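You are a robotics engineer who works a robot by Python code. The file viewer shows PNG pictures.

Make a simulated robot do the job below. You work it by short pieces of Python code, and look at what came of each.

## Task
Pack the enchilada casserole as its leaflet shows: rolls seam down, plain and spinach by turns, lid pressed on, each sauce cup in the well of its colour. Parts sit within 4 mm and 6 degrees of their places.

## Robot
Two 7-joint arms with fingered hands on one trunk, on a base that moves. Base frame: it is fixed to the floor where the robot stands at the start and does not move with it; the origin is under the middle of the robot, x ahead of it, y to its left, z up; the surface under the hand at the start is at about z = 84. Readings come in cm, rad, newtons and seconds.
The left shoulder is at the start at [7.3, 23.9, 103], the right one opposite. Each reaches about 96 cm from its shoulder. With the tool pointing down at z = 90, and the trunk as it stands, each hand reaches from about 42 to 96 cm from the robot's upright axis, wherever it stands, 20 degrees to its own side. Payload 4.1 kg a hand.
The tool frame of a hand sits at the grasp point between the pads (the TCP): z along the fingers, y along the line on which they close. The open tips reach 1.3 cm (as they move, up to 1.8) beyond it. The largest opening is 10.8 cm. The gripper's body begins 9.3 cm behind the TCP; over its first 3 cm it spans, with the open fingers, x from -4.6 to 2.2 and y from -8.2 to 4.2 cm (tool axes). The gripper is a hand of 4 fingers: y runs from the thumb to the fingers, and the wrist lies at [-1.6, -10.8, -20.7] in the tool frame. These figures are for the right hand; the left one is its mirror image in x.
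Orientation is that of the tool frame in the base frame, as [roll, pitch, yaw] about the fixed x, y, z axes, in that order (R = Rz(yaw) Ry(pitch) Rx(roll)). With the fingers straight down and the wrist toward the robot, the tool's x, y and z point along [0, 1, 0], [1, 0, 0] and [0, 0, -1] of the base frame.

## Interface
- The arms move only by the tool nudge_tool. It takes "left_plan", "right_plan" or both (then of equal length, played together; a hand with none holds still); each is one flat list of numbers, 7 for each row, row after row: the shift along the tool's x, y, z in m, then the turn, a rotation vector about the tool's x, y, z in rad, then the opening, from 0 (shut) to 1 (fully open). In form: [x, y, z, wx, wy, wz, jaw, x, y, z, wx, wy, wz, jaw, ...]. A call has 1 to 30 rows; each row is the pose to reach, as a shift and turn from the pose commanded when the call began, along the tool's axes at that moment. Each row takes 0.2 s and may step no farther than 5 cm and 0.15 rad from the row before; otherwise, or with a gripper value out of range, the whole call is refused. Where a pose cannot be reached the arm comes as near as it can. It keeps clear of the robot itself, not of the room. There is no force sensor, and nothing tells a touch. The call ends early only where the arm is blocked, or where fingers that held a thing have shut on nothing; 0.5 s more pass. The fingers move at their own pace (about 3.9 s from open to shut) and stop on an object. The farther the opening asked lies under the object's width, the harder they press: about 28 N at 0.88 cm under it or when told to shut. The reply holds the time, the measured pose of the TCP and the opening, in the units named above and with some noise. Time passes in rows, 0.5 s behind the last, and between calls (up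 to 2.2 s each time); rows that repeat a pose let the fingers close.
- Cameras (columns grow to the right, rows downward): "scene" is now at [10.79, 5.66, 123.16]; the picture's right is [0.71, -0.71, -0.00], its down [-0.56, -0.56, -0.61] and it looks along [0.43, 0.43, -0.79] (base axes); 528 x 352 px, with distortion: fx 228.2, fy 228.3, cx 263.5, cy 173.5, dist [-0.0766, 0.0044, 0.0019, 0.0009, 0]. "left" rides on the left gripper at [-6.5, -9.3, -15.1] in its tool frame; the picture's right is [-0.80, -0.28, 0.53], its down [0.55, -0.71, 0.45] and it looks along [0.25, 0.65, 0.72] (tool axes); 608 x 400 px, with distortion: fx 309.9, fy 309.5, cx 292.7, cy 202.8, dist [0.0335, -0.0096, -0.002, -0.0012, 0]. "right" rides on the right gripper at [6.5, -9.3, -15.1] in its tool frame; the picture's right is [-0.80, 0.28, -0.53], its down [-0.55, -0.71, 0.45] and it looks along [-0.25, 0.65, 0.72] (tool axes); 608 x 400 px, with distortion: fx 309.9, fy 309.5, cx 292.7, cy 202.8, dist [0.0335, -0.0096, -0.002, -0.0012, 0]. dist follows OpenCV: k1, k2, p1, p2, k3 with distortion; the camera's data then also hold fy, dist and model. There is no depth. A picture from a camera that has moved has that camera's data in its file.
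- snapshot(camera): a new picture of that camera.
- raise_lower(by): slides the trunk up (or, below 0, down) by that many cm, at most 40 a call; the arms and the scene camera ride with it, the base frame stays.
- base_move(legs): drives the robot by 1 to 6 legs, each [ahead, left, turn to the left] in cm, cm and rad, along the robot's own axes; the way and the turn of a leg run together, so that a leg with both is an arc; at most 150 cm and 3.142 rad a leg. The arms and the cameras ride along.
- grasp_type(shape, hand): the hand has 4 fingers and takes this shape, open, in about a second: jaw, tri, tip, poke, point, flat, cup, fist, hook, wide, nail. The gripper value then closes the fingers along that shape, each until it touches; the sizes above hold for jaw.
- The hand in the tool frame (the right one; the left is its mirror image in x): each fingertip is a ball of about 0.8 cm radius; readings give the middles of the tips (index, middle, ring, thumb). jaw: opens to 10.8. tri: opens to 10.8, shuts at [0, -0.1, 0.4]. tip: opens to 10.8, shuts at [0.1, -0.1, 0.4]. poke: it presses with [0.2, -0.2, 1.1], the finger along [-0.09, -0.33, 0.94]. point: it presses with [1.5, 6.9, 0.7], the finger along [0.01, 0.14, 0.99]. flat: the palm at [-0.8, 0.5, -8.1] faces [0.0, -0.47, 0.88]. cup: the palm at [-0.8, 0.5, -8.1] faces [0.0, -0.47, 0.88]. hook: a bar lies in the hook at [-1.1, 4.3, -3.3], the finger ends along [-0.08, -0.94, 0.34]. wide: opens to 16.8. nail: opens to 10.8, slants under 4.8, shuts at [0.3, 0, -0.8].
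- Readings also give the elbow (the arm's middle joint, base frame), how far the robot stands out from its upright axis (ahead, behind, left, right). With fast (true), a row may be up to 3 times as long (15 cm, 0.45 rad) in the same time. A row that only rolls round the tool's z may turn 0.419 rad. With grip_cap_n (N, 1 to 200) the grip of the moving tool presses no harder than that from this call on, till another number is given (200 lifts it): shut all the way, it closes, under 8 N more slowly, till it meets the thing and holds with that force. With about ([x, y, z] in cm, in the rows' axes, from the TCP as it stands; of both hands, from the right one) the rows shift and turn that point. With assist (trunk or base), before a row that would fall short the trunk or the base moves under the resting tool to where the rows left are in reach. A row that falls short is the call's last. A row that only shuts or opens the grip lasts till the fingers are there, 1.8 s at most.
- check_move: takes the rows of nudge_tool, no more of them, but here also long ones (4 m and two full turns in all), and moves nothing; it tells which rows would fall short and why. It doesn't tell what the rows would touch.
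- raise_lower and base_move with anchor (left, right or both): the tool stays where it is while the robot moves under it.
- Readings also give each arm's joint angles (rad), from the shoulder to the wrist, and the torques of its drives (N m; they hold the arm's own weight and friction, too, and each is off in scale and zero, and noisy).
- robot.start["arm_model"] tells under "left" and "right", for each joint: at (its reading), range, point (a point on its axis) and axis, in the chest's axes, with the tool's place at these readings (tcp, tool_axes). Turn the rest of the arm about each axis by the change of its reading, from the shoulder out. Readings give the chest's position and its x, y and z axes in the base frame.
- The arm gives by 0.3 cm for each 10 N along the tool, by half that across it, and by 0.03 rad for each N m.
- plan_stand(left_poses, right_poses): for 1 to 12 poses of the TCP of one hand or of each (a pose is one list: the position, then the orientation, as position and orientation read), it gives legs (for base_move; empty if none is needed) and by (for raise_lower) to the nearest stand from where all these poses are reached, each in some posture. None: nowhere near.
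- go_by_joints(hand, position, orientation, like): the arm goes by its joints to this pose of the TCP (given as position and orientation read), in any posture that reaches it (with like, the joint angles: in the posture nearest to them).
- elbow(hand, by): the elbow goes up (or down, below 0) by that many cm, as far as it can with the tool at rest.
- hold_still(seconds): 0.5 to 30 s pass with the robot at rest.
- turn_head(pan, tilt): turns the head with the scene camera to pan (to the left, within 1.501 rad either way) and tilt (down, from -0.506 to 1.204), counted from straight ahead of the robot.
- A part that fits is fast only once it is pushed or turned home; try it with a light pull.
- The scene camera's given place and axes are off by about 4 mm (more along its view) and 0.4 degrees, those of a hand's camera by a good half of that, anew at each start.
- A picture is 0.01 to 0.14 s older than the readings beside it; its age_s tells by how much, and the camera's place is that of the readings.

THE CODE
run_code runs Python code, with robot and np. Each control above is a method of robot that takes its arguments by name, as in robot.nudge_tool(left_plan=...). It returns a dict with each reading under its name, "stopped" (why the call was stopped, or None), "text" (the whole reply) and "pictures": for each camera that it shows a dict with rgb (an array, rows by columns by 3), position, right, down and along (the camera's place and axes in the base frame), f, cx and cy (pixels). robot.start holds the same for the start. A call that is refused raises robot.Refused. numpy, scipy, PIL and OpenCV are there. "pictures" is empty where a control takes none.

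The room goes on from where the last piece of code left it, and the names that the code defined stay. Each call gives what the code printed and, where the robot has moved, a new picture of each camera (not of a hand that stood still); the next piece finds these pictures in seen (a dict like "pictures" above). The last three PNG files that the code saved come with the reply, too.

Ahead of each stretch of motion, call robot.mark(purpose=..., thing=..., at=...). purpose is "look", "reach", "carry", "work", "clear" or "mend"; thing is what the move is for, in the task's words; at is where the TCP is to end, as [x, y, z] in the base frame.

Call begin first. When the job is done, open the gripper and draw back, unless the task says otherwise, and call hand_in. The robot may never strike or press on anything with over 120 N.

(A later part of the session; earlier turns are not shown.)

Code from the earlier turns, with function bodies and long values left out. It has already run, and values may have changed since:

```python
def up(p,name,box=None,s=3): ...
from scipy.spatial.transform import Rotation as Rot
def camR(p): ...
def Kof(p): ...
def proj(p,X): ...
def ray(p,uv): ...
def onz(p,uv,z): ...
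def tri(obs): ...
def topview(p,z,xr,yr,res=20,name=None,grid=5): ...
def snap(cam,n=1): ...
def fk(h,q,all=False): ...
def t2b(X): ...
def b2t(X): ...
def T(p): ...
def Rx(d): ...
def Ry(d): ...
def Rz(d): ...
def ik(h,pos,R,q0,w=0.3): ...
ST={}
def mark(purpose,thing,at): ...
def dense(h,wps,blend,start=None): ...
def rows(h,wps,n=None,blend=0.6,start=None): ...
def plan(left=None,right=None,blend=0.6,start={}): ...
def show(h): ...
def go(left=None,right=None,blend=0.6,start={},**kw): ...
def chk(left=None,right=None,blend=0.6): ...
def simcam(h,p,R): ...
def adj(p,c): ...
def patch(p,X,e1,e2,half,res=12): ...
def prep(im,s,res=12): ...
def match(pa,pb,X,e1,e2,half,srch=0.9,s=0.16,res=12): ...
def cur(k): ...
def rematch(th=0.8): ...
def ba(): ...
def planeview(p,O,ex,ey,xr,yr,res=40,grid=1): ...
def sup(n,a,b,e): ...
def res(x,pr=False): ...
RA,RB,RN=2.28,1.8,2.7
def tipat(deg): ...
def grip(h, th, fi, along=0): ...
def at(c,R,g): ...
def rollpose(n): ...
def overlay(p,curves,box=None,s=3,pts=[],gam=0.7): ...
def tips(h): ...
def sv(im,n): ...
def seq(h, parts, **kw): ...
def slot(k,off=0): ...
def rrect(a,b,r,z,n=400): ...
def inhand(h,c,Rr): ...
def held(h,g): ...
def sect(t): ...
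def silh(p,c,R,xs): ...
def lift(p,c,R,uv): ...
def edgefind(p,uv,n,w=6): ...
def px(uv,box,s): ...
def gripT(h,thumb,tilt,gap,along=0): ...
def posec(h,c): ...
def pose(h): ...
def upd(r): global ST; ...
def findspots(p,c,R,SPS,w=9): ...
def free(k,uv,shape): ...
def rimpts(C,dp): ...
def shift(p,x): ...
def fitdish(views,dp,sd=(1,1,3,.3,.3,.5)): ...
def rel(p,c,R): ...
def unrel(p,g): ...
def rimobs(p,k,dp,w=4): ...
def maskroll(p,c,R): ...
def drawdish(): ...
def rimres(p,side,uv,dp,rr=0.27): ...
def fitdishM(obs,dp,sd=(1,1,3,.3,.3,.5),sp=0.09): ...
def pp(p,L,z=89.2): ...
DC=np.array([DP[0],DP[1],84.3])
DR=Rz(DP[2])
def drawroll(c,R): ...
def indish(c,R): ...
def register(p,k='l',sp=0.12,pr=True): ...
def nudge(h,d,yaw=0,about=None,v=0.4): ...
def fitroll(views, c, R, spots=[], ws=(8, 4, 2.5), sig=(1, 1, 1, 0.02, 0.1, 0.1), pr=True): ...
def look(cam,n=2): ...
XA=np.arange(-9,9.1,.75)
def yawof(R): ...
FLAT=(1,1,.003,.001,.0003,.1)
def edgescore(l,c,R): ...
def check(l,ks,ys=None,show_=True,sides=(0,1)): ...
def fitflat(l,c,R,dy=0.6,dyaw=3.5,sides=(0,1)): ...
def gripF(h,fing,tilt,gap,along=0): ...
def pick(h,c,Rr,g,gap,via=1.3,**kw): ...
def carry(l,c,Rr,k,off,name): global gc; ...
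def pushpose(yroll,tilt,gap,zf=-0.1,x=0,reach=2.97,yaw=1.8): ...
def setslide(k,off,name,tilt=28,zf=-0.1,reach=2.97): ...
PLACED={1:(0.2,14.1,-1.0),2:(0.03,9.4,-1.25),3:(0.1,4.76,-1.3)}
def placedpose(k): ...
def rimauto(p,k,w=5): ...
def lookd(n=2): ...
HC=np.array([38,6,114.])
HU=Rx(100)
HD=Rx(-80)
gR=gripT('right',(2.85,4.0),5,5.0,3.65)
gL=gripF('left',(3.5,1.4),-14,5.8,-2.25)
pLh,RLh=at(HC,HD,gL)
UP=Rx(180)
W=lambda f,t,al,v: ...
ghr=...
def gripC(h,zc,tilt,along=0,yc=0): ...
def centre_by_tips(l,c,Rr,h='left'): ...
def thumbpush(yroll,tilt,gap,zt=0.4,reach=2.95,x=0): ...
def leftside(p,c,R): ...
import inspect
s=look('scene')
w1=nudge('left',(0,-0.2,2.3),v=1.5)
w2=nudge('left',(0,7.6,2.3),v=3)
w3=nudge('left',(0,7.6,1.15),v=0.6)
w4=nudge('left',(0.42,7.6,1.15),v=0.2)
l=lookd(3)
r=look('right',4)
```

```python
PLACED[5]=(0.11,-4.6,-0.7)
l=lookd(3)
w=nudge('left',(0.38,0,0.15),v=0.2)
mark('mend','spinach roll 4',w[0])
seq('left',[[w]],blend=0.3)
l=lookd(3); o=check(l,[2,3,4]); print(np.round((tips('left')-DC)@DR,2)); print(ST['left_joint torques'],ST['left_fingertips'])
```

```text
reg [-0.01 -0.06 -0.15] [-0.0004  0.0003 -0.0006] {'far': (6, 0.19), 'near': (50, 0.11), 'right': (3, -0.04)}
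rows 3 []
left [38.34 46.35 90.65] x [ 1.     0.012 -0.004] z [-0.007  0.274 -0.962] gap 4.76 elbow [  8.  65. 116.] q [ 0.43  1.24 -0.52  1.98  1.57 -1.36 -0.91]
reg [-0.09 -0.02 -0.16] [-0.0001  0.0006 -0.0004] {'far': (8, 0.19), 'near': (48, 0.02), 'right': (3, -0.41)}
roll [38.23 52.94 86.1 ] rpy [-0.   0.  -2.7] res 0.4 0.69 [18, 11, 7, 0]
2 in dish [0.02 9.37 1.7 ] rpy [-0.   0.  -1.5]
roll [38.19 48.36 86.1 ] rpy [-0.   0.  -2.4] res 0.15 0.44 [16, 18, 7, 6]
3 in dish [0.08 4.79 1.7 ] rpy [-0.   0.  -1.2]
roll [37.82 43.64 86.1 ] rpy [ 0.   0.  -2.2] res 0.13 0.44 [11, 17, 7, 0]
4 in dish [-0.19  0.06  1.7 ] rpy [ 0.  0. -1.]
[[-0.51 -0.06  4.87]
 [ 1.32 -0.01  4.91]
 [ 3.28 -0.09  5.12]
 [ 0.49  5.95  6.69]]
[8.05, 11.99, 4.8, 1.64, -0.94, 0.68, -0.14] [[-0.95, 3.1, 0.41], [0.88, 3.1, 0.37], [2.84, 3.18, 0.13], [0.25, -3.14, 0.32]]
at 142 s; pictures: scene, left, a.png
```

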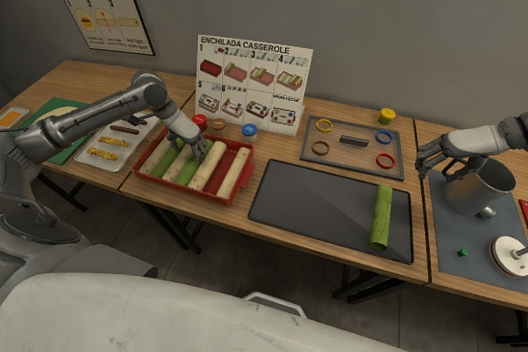

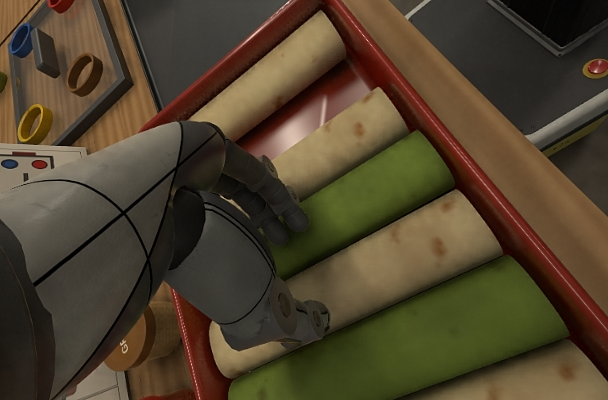

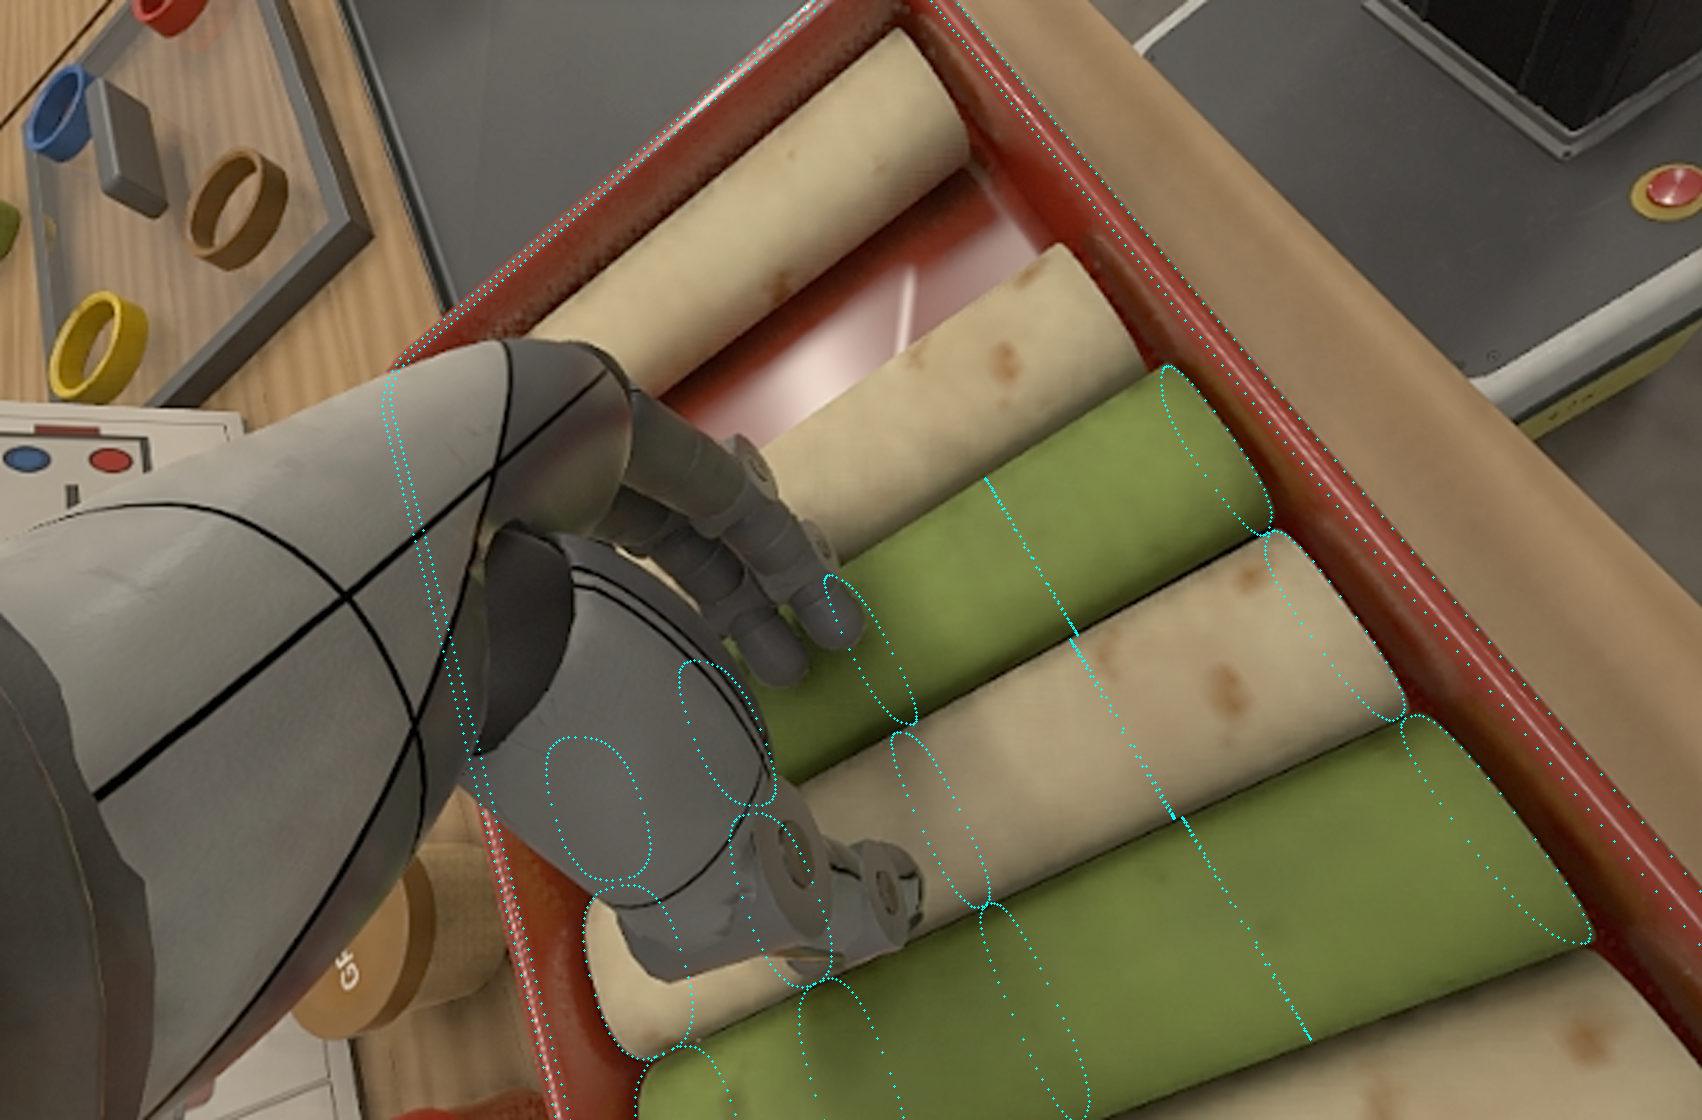

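```python
w=nudge('left',(0.33,0,0.0),v=0.2)
mark('mend','spinach roll 4',w[0])
seq('left',[[w]],blend=0.3)
l=lookd(3); o=check(l,[2,3,4]); print(np.round((tips('left')-DC)@DR,2)); print(ST['left_joint torques'],ST['left_fingertips'])
```

```text
rows 3 []
left [38.57 46.27 90.55] x [ 1.     0.012 -0.005] z [-0.008  0.274 -0.962] gap 4.9 elbow [  8.  65. 115.] q [ 0.44  1.24 -0.52  1.97  1.57 -1.37 -0.91]
reg [ 0.06  0.   -0.24] [ 0.0002  0.0002 -0.    ] {'far': (7, 0.18), 'near': (47, 0.17), 'right': (3, -0.4)}
roll [38.23 52.95 86.1 ] rpy [-0.   0.  -2.7] res 0.3 0.75 [19, 11, 7, 0]
2 in dish [0.02 9.37 1.7 ] rpy [-0.   0.  -1.5]
roll [38.19 48.36 86.1 ] rpy [-0.   0.  -2.5] res 0.14 0.46 [16, 18, 7, 5]
3 in dish [0.08 4.78 1.7 ] rpy [-0.   0.  -1.3]
roll [37.83 43.65 86.1 ] rpy [ 0.   0.  -2.1] res 0.14 0.3 [12, 17, 7, 0]
4 in dish [-0.19  0.07  1.7 ] rpy [ 0.   0.  -0.9]
[[-0.06 -0.26  4.94]
 [ 1.69 -0.32  4.89]
 [ 3.58 -0.17  5.18]
 [ 0.8   5.87  6.75]]
[8.44, 11.83, 5.24, 1.49, -1.14, 0.6, -0.23] [[-0.8, 3.22, 0.38], [0.95, 3.34, 0.39], [2.84, 3.18, 0.13], [0.25, -3.14, 0.32]]
at 143 s; pictures: scene, left, a.png
```

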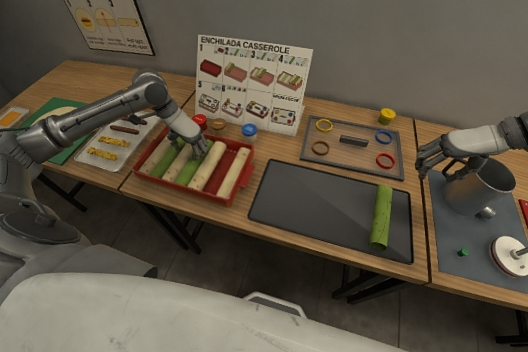

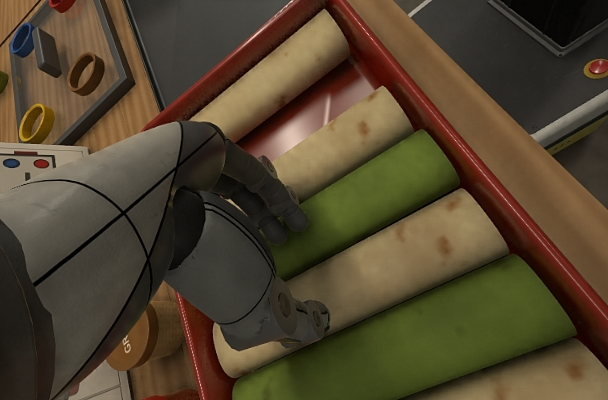

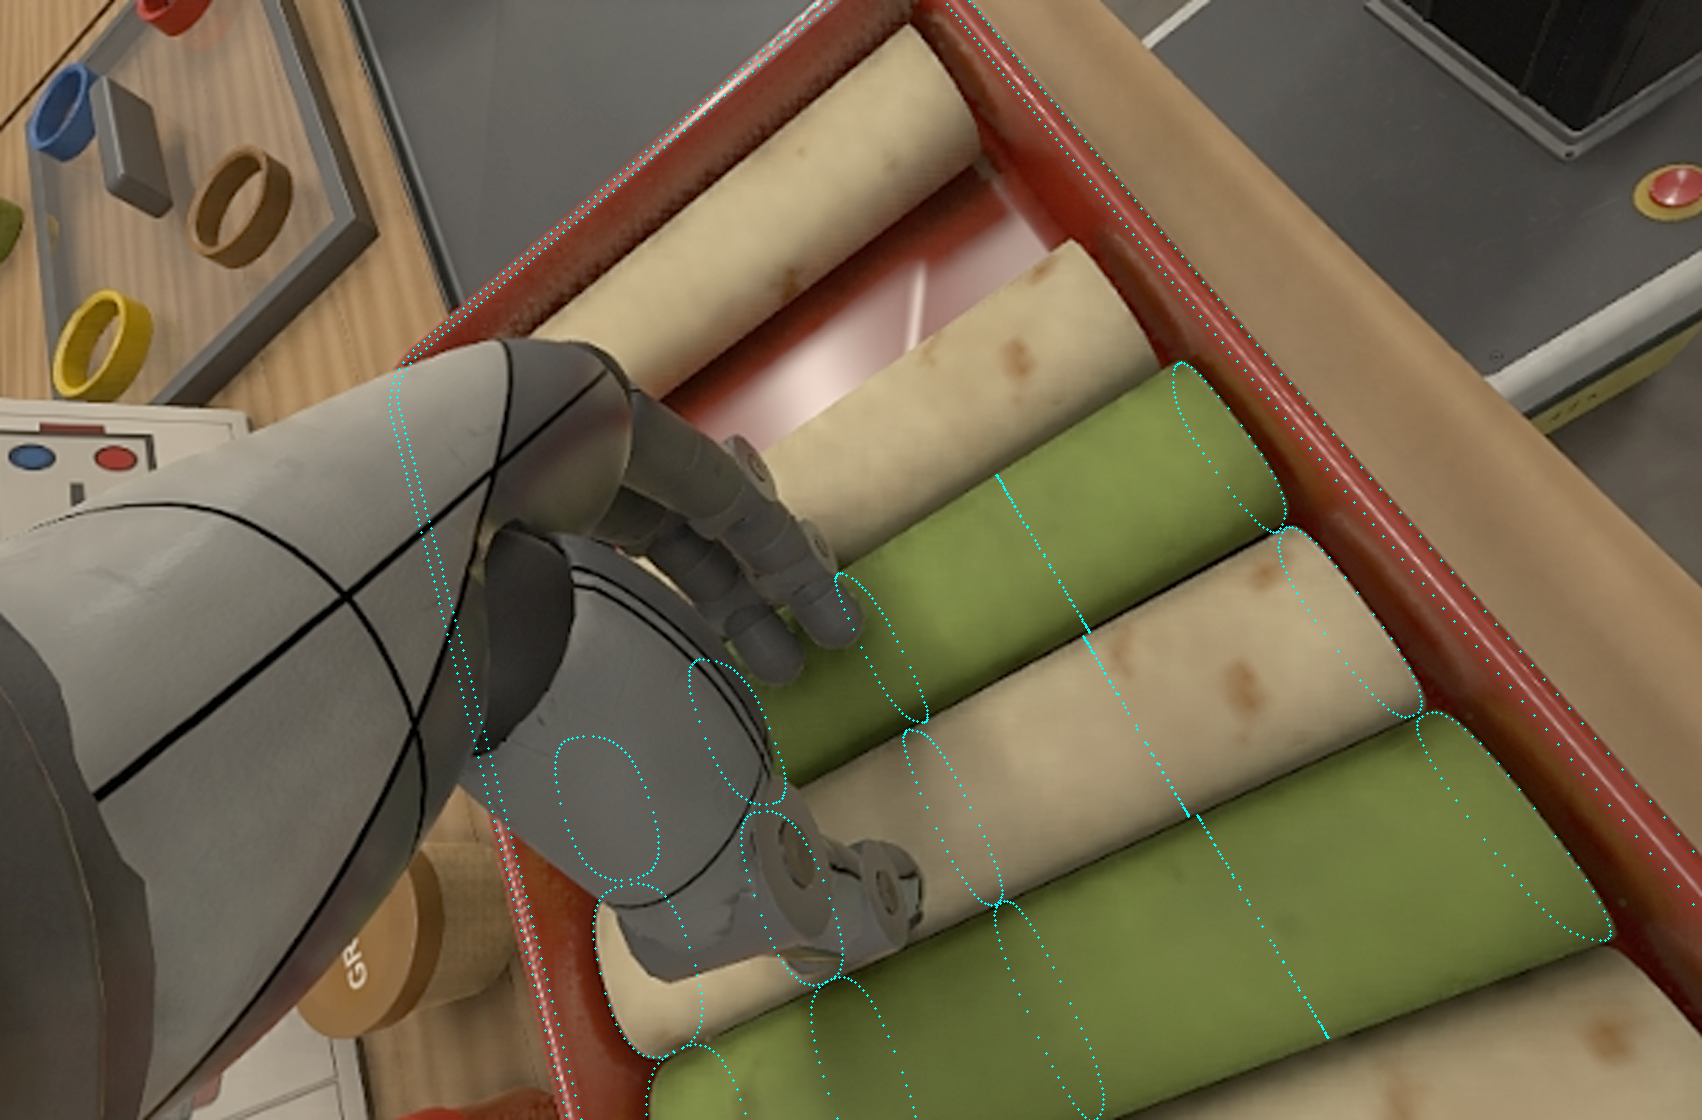

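```python
r43=look('right',12); l43=lookd(6)
print(np.round((r43['position']-DC)@DR,1),np.round((l43['position']-DC)@DR,1))
a=planeview(r43,DC+[0,0,3.3],DR[:,0],DR[:,1],(-13,13),(-12,20),30)
b=planeview(r43,DC+[0,0,4.8],DR[:,0],DR[:,1],(-13,13),(-19,13),30)
sv(np.hstack([a,b]),'a.png')
sv(overlay(r43,[],(250,0,400,130),9),'b.png')
```

```text
reg [ 0.06  0.01 -0.24] [ 0.0002  0.0002 -0.    ] {'far': (8, 0.18), 'near': (47, 0.17), 'right': (3, -0.35)}
[ -2.6 -75.2  34.5] [-6.1  7.6 23.5]
at 143 s; pictures: a.png, b.png
```

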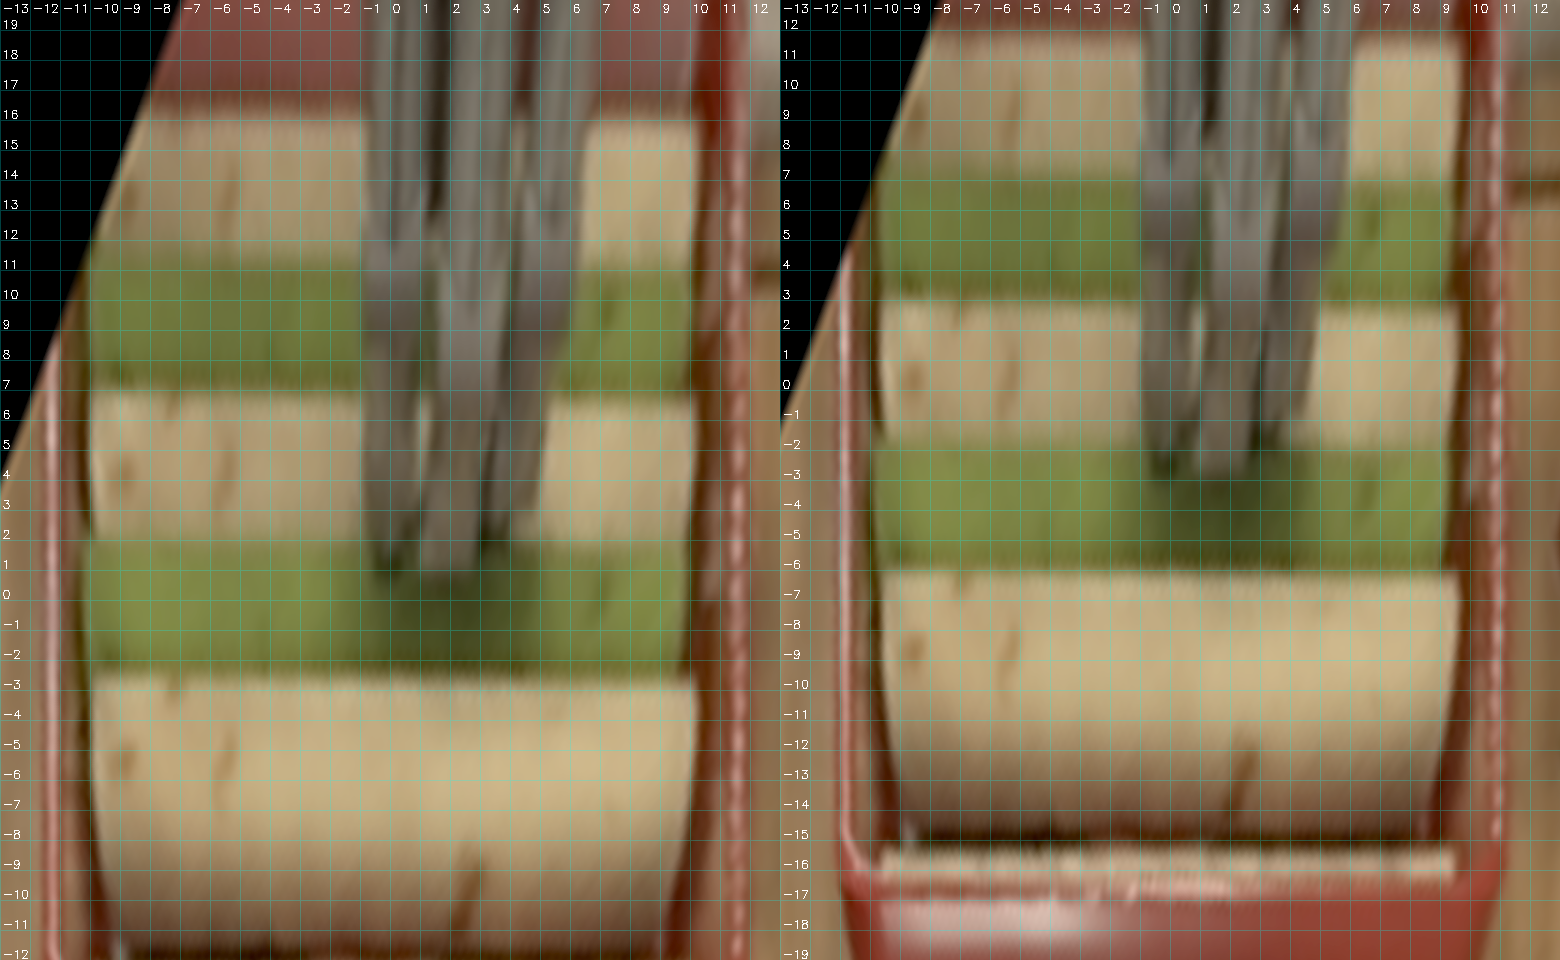

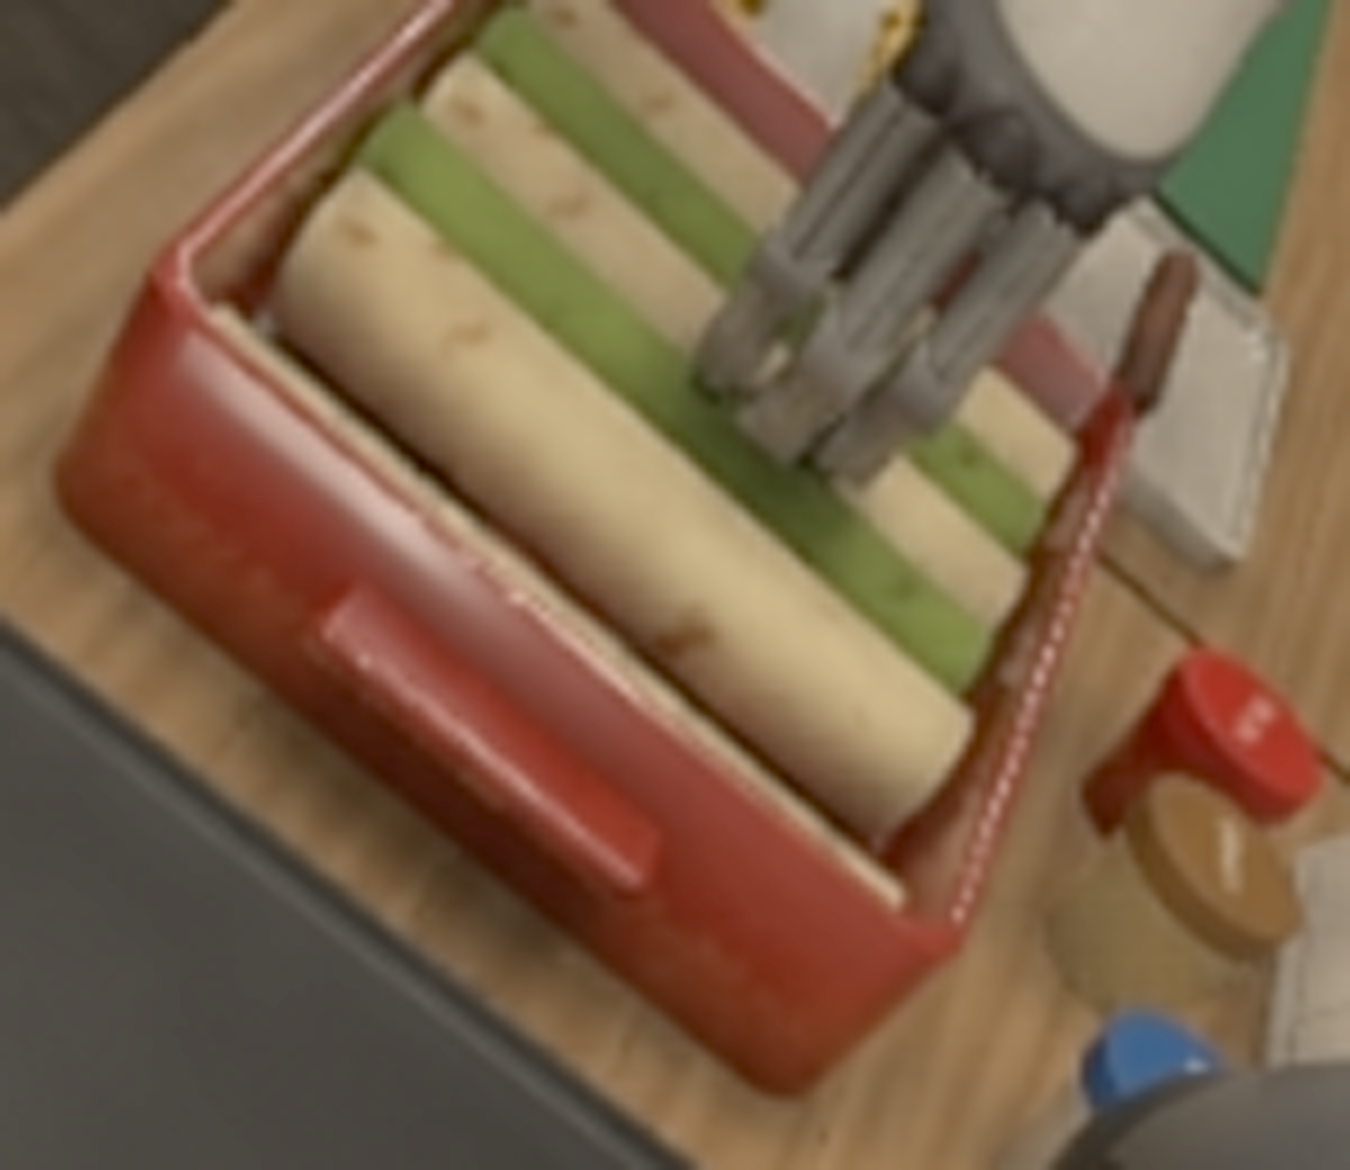

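```python
PLACED[4]=(-0.19,0.06,-0.9)
s43=look('scene',4)
c,R=fitroll([(r43,XA,(0,1),(-1,)),(s43,XA,(0,1),())],np.array([37.0,-16.7,85.9]),Rz(-4)@UP,sig=(1,1,.05,.0003,.0003,.1),ws=(10,6,3))
sv(overlay(r43,drawroll(c,R),(60,140,340,360),5),'a.png'); sv(overlay(s43,drawroll(c,R),(340,170,420,260),8),'b.png')
cG,RG=c,R@UP.T
print(yawof(RG)); print('pLh',pLh,RLh,'gL',gL,'gR',gR,'ghr',ghr); print(HC,HU,HD, XA, FLAT)
```

```text
roll [ 36.9  -16.46  85.96] rpy [180.   -0.   -5.1] res 0.14 1.24 [25, 25, 7, 25, 25]
-5.131221426581859
pLh [ 35.4          6.8620107  113.97453283] [[ 1.          0.          0.        ]
 [ 0.          0.06975647 -0.99756405]
 [ 0.          0.99756405  0.06975647]] gL (array([-2.6       ,  0.17476685,  0.84449249]), array([[ 1.        ,  0.        ,  0.        ],
       [ 0.        , -0.97029573, -0.2419219 ],
       [ 0.        ,  0.2419219 , -0.97029573]])) gR (array([3.3       , 0.46794701, 4.06105419]), array([[-1.        ,  0.        , -0.        ],
       [ 0.        ,  0.9961947 , -0.08715574],
       [ 0.        , -0.08715574, -0.9961947 ]])) ghr (array([ 3.34325049, -0.06867551,  0.49051215]), array([[-9.99999884e-01, -3.86076325e-04, -2.89573026e-04],
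       [-3.70148100e-04,  9.98587890e-01, -5.31233378e-02],
       [ 3.09673780e-04, -5.31232244e-02, -9.98587917e-01]]))
[ 38.   6. 114.] [[ 1.          0.          0.        ]
 [ 0.         -0.17364818 -0.98480775]
 [ 0.          0.98480775 -0.17364818]] [[ 1.         -0.          0.        ]
 [ 0.          0.17364818  0.98480775]
 [-0.         -0.98480775  0.17364818]] [-9.   -8.25 -7.5  -6.75 -6.   -5.25 -4.5  -3.75 -3.   -2.25 -1.5  -0.75
  0.    0.75  1.5   2.25  3.    3.75  4.5   5.25  6.    6.75  7.5   8.25
  9.  ] (1, 1, 0.003, 0.001, 0.0003, 0.1)
at 143 s; pictures: a.png, b.png
```

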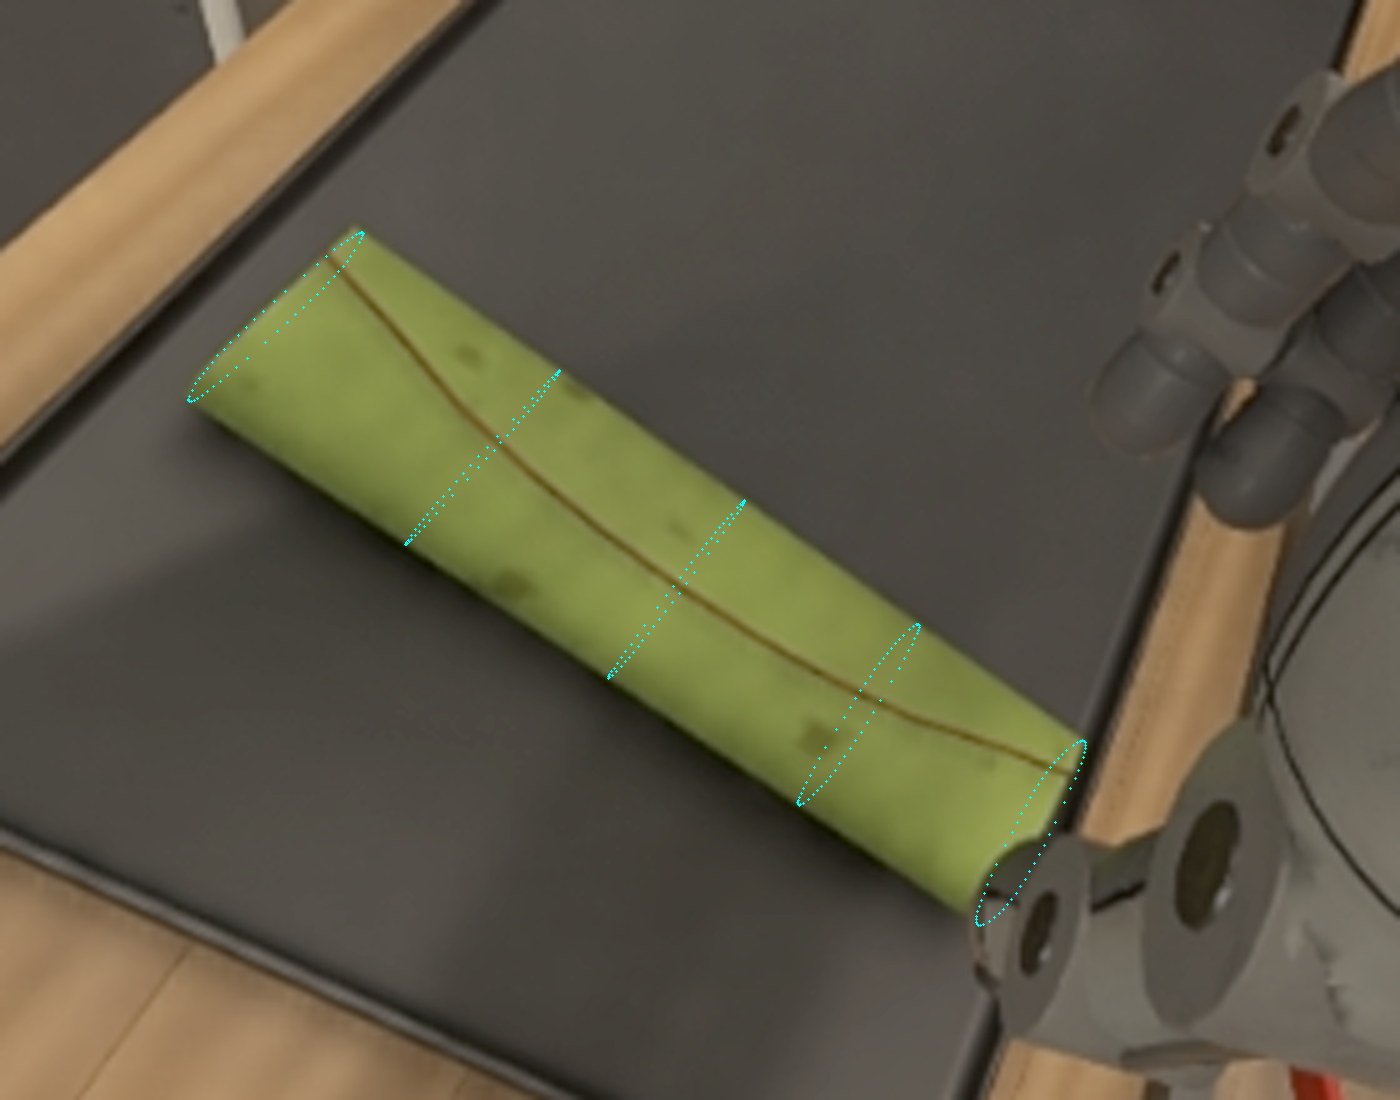

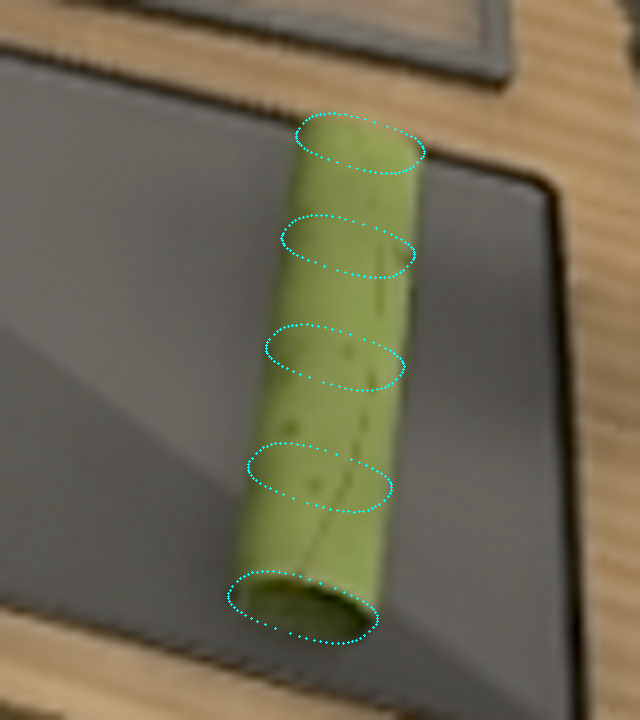

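```python
gL=gripC('left',0.8,-4,-4.5,0.1); pLh,RLh=at(HC,HD,gL)
gR=gripT('right',(3.3,4),3,5.0,3.7); pR,RRr=at(cG,RG,gR)
p0,R0_=pose('left')
mark('reach','spinach roll 6',pR)
go(left=[(p0+[0,0,4],R0_,None,2.5),(pLh+[0,27,-2],Rx(35)@RLh,5.8)],right=[(pR+[0,0,3],RRr,5.0),(pR,RRr,5.0,2.5)])
r44=look('right',3)
c,R=fitroll([(r44,XA,(0,1),(-1,))],cG,RG@UP,sig=(1,1,.01,.0003,.0003,.1),ws=(10,6,3))
sv(overlay(r44,drawroll(c,R),(0,0,608,400),2.5,tips('right')),'a.png'); cG,RG=c,R@UP.T
print(np.round((tips('right')-cG)@RG,2))
l44=look('left',4); s44=look('scene',6); sv(overlay(s44,drawdish(),(120,110,270,220),8),'b.png')
```

```text
rows 12 ["left joints allow a turn about the tool's z of: [2.443, -1.222]", "right joints allow a turn about the tool's z of: [2.618, -3.142]"]
left [ 33.    34.05 111.22] x [1.    0.007 0.004] z [ 0.008 -0.749 -0.663] gap 5.61 elbow [  2.  64. 110.] q [ 0.13  1.13  0.14  1.98  2.59 -1.26 -1.11]
right [ 39.95 -16.58  90.13] x [-0.996  0.084 -0.001] z [-0.004 -0.055 -0.998] gap 5.1 elbow [ 13. -47. 108.] q [ 0.49  0.97 -0.57  2.09  1.44 -1.28 -0.58]
roll [ 36.83 -16.47  85.96] rpy [180.    0.   -5.2] res 0.01 0.3 [18, 19, 7]
[[ 2.37  3.39  3.48]
 [ 4.16  3.42  3.58]
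 [ 6.04  3.45  4.02]
 [ 3.56 -3.25  3.98]]
at 147 s; pictures: scene, right, left, a.png, b.png
```

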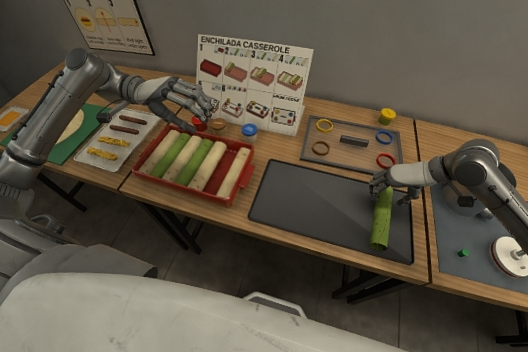

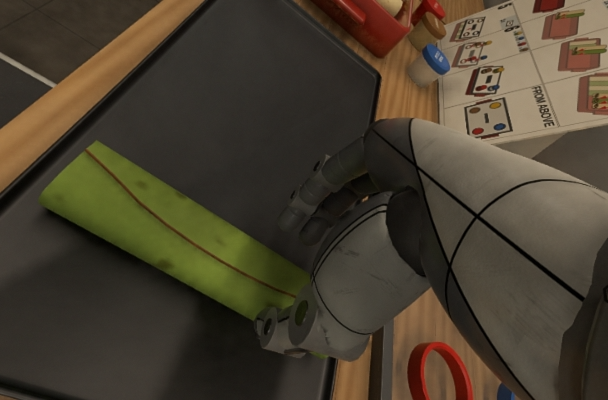

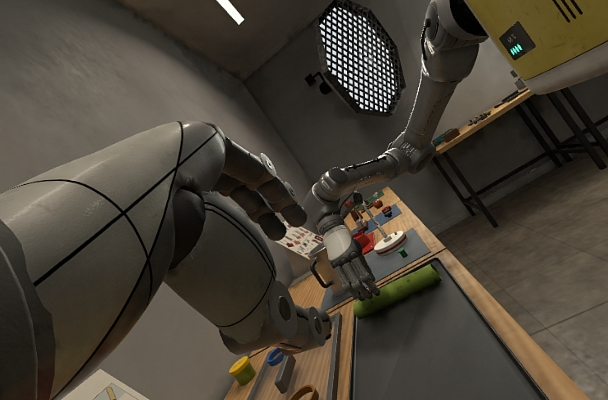

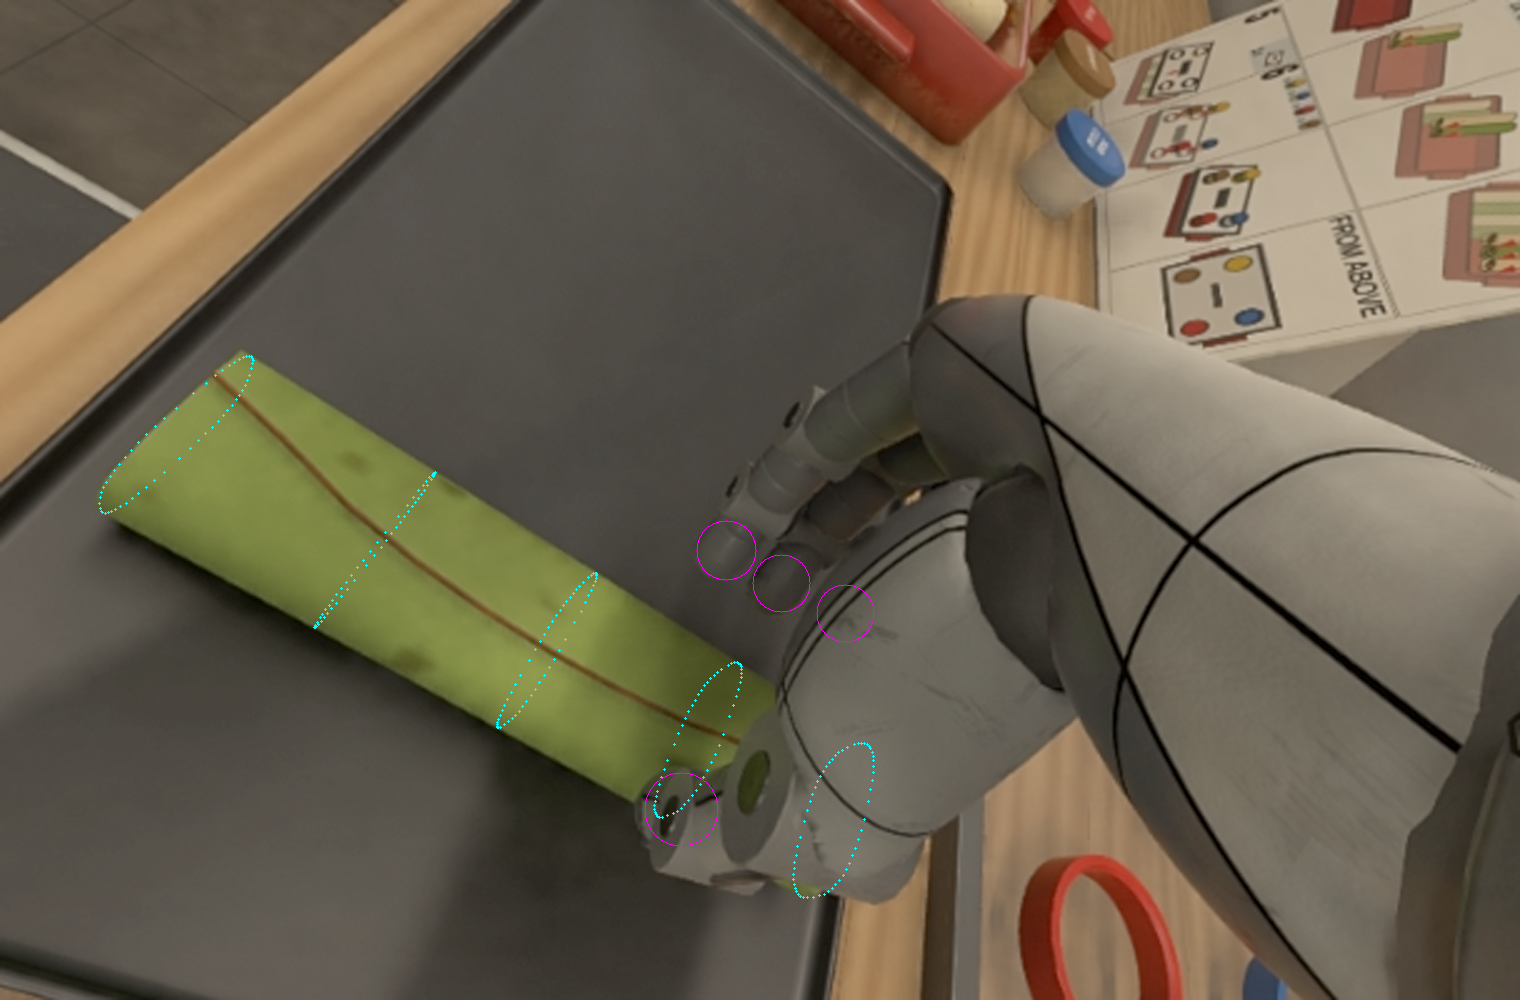

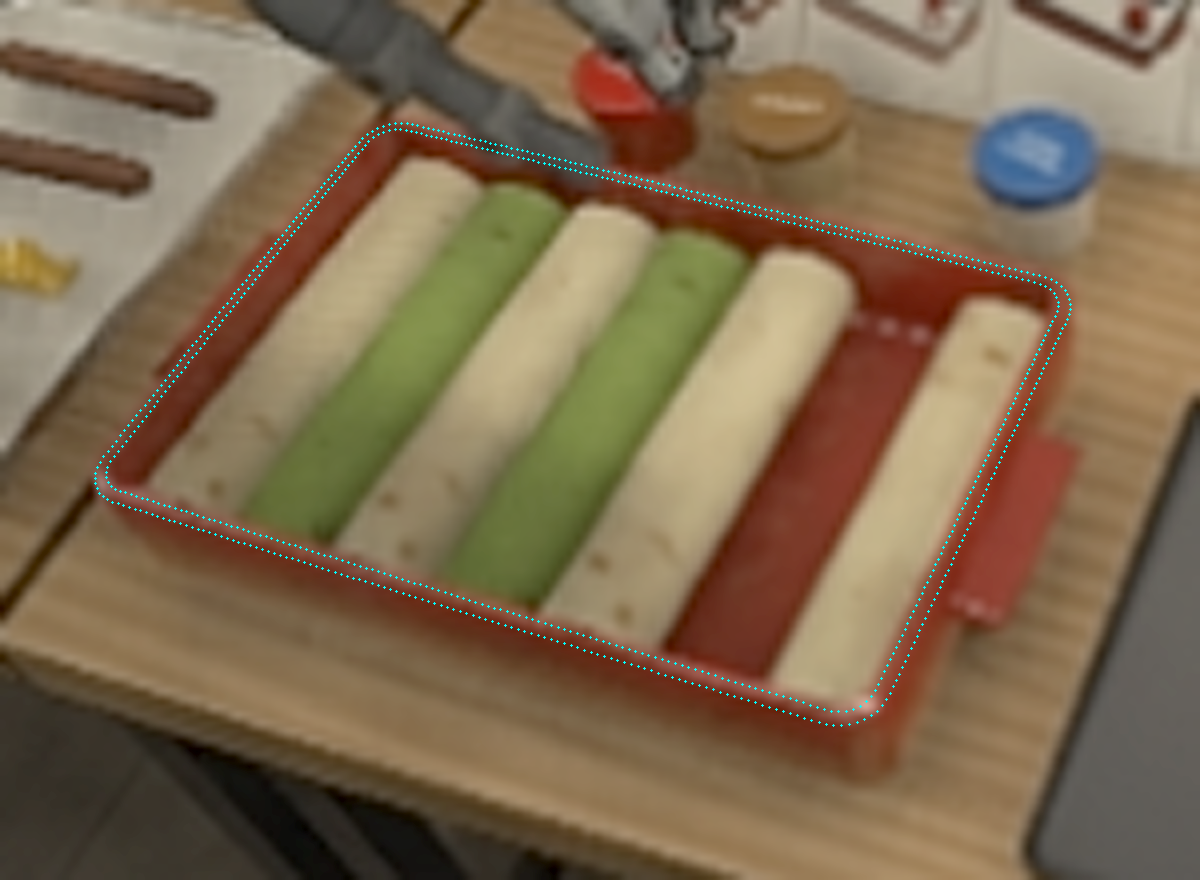

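```python
g=gripT('right',(3.4,0.3),3,5.4,3.7)
mark('reach','spinach roll 6',at(cG,RG,g)[0])
ok=pick('right',cG,RG,g,5.4,2.5,grip_cap_n=20)
r45=look('right',3)
c,R=fitroll([(r45,XA,(0,1),(-1,))],cG,RG@UP,sig=(1,1,.01,.0003,.0003,.1),ws=(10,6,3))
sv(overlay(r45,drawroll(c,R),(0,0,608,400),2.5,tips('right')),'a.png')
gcr=rel(r45,c,R); ghr=inhand('right',c,R@UP); print(np.round((tips('right')-c)@R@UP,2))
```

```text
rows 5 []
right [ 40.26 -16.67  86.32] x [-0.996  0.093  0.003] z [-0.008 -0.054 -0.999] gap 5.32 elbow [ 12. -46. 106.] q [ 0.46  0.94 -0.61  2.04  1.38 -1.24 -0.63]
err [ 0.08 -0.01 -0.1 ]
rows 1 []
right [ 40.27 -16.67  86.33] x [-0.996  0.093  0.003] z [-0.008 -0.054 -0.999] gap 3.91 elbow [ 12. -46. 106.] q [ 0.46  0.94 -0.61  2.04  1.38 -1.24 -0.63]
[[ 2.55  2.8  -0.14]
 [ 4.47  2.89 -0.17]
 [ 6.27  2.89  0.17]
 [ 3.63 -2.77  0.26]]
roll [ 36.8  -16.22  85.96] rpy [-180.     0.    -5.7] res 0.02 0.47 [16, 14, 7]
[[ 2.54  2.71 -0.11]
 [ 4.46  2.83 -0.14]
 [ 6.26  2.84  0.21]
 [ 3.67 -2.84  0.3 ]]
at 149 s; pictures: scene, right, a.png
```

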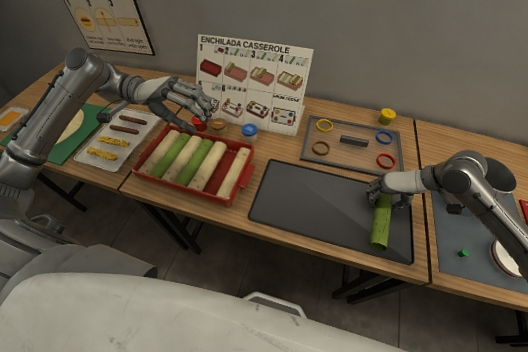

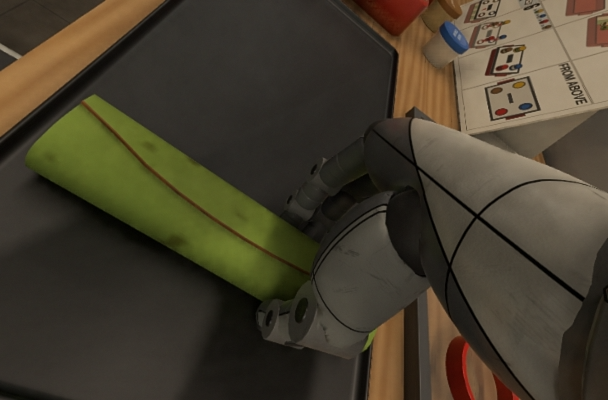

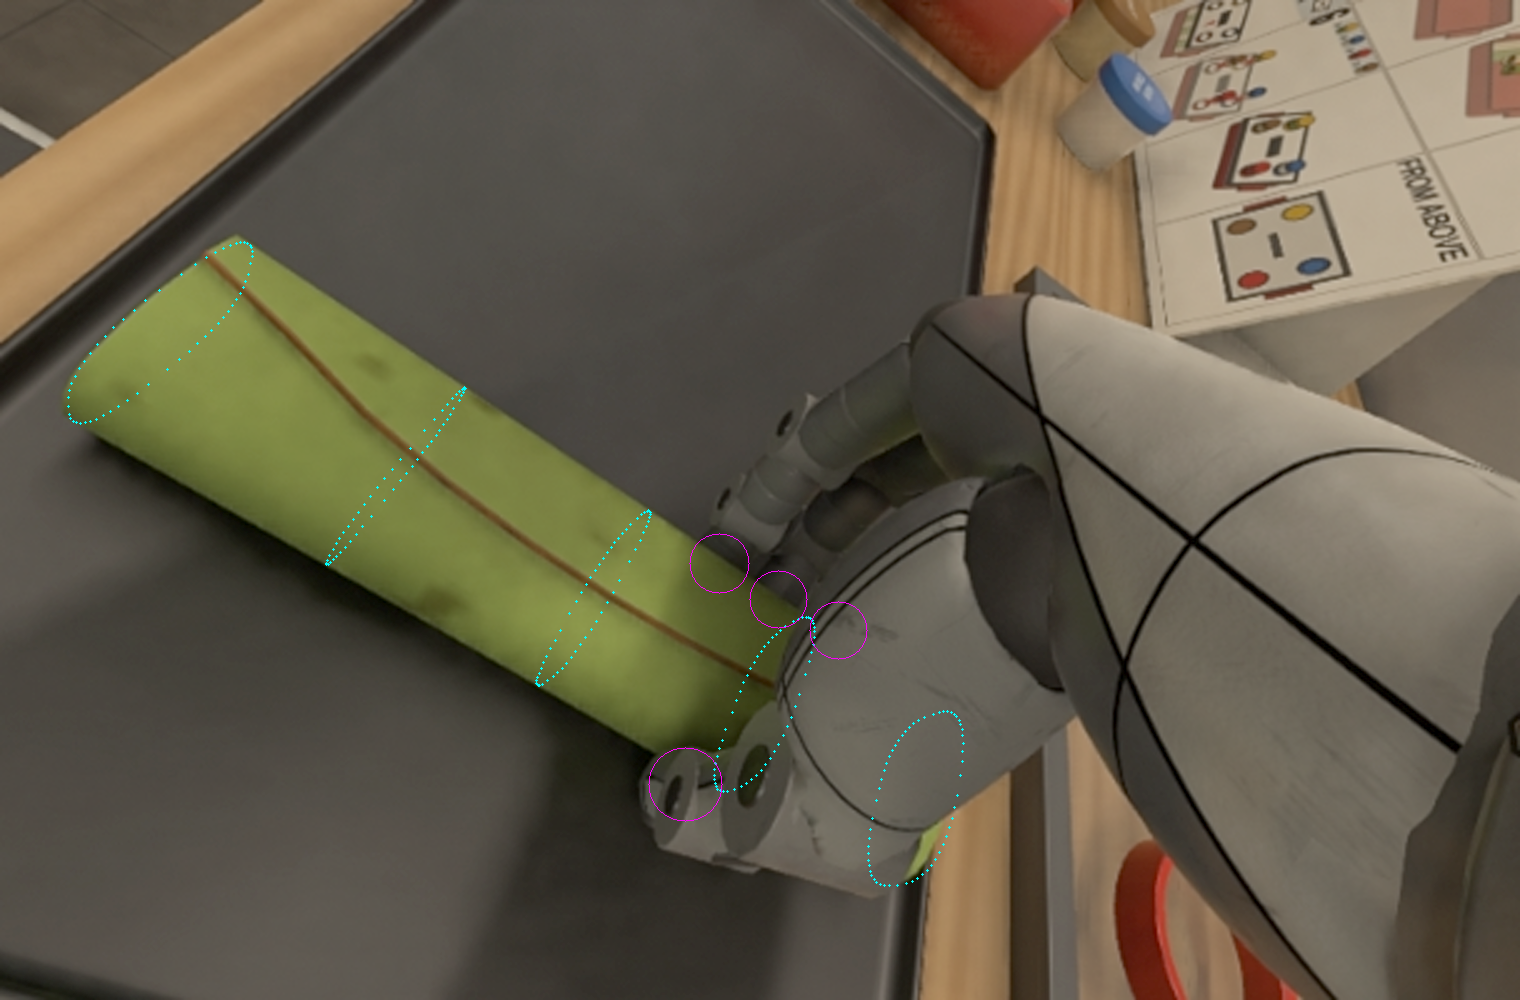

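```python
p0,R0_=pose('right'); pRh,RRh=at(HC,HU,ghr)
wl=[(pLh-6*RLh[:,2],RLh,5.8)]; wr=[(p0+[0,0,2.5],R0_,0,1.3),(p0+[0,0.5,6],R0_,0,2.5),(pRh,RRh,0)]
chk(left=wl,right=wr)
```

```text
18 every row is in reach
left fingertips at the last pose, as now bent (base frame): [[24.9, 23.9, 118.3], [26.6, 24.6, 118.3], [28.1, 25.7, 118.4], [25.7, 25.2, 111.1]]
right fingertips at the last pose, as now bent (base frame): [[35.1, 20.9, 116.7], [36.8, 21.6, 116.8], [38.7, 21.9, 116.8], [35.9, 21.8, 111.2]]
at 149 s; pictures: scene
```

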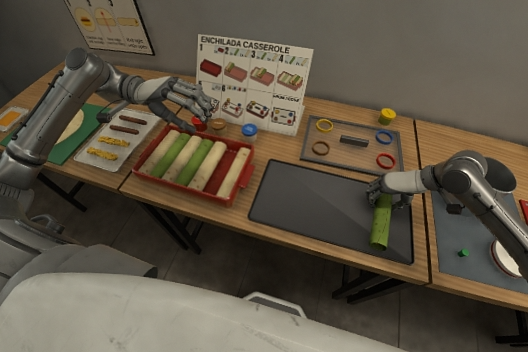

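```python
mark('carry','spinach roll 6 (turn it over)',pRh)
go(left=wl,right=wr)
r46=look('right',3); l46=look('left',3); s46=look('scene',3)
c0_,R0r=unrel(r46,gcr); print(np.round(c0_,2),np.round(Rot.from_matrix(R0r).as_euler('xyz',degrees=True),1))
c,R=fitroll([(r46,XA,(0,1),(-1,)),(l46,XA[XA<1],(0,1),(-1,)),(s46,XA[XA<0],(0,1))],c0_,R0r,sig=(1,1,1,.0005,.05,.05),ws=(8,4,2.5))
print(np.round((tips('right')-c)@R,2))
sv(overlay(r46,drawroll(c,R),(0,0,608,400),2.2,tips('right')),'a.png'); sv(overlay(l46,drawroll(c,R),(0,0,608,400),2.2,np.r_[tips('right'),tips('left')]),'b.png')
uv=proj(s46,c)[0].astype(int); sv(overlay(s46,drawroll(c,R),(uv[0]-70,max(0,uv[1]-60),uv[0]+70,uv[1]+60),8,np.r_[tips('right'),tips('left')]),'c.png')
```

```text
rows 18 ["left joints allow a turn about the tool's z of: [2.793, -1.222]", "right joints allow a turn about the tool's z of: [4.363, -2.443]"]
left [ 33.11  13.06 114.52] x [ 1.     0.002 -0.002] z [ 0.001 -0.994 -0.108] gap 5.61 elbow [ 5. 49. 94.] q [ 0.2   0.55 -0.08  2.14  2.52 -0.91 -1.18]
right [ 41.36   5.58 114.11] x [-1.     0.003 -0.01 ] z [0.002 0.993 0.116] gap 3.89 elbow [ 12. -23.  91.] q [ 0.34  0.16 -0.03  1.8   2.42 -1.08 -1.28]
[ 37.99   6.04 114.14] [-80.1  -0.2  -0.1]
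roll [ 38.16   5.79 113.93] rpy [-80.2  -1.7   1.4] res 0.42 1.11 [16, 13, 7, 11, 9, 6, 12, 12]
[[ 2.44 -2.82  0.32]
 [ 4.3  -2.8   0.31]
 [ 6.13 -2.86 -0.18]
 [ 3.44  2.76 -0.12]]
at 153 s; pictures: scene, right, left, a.png, b.png, c.png
```

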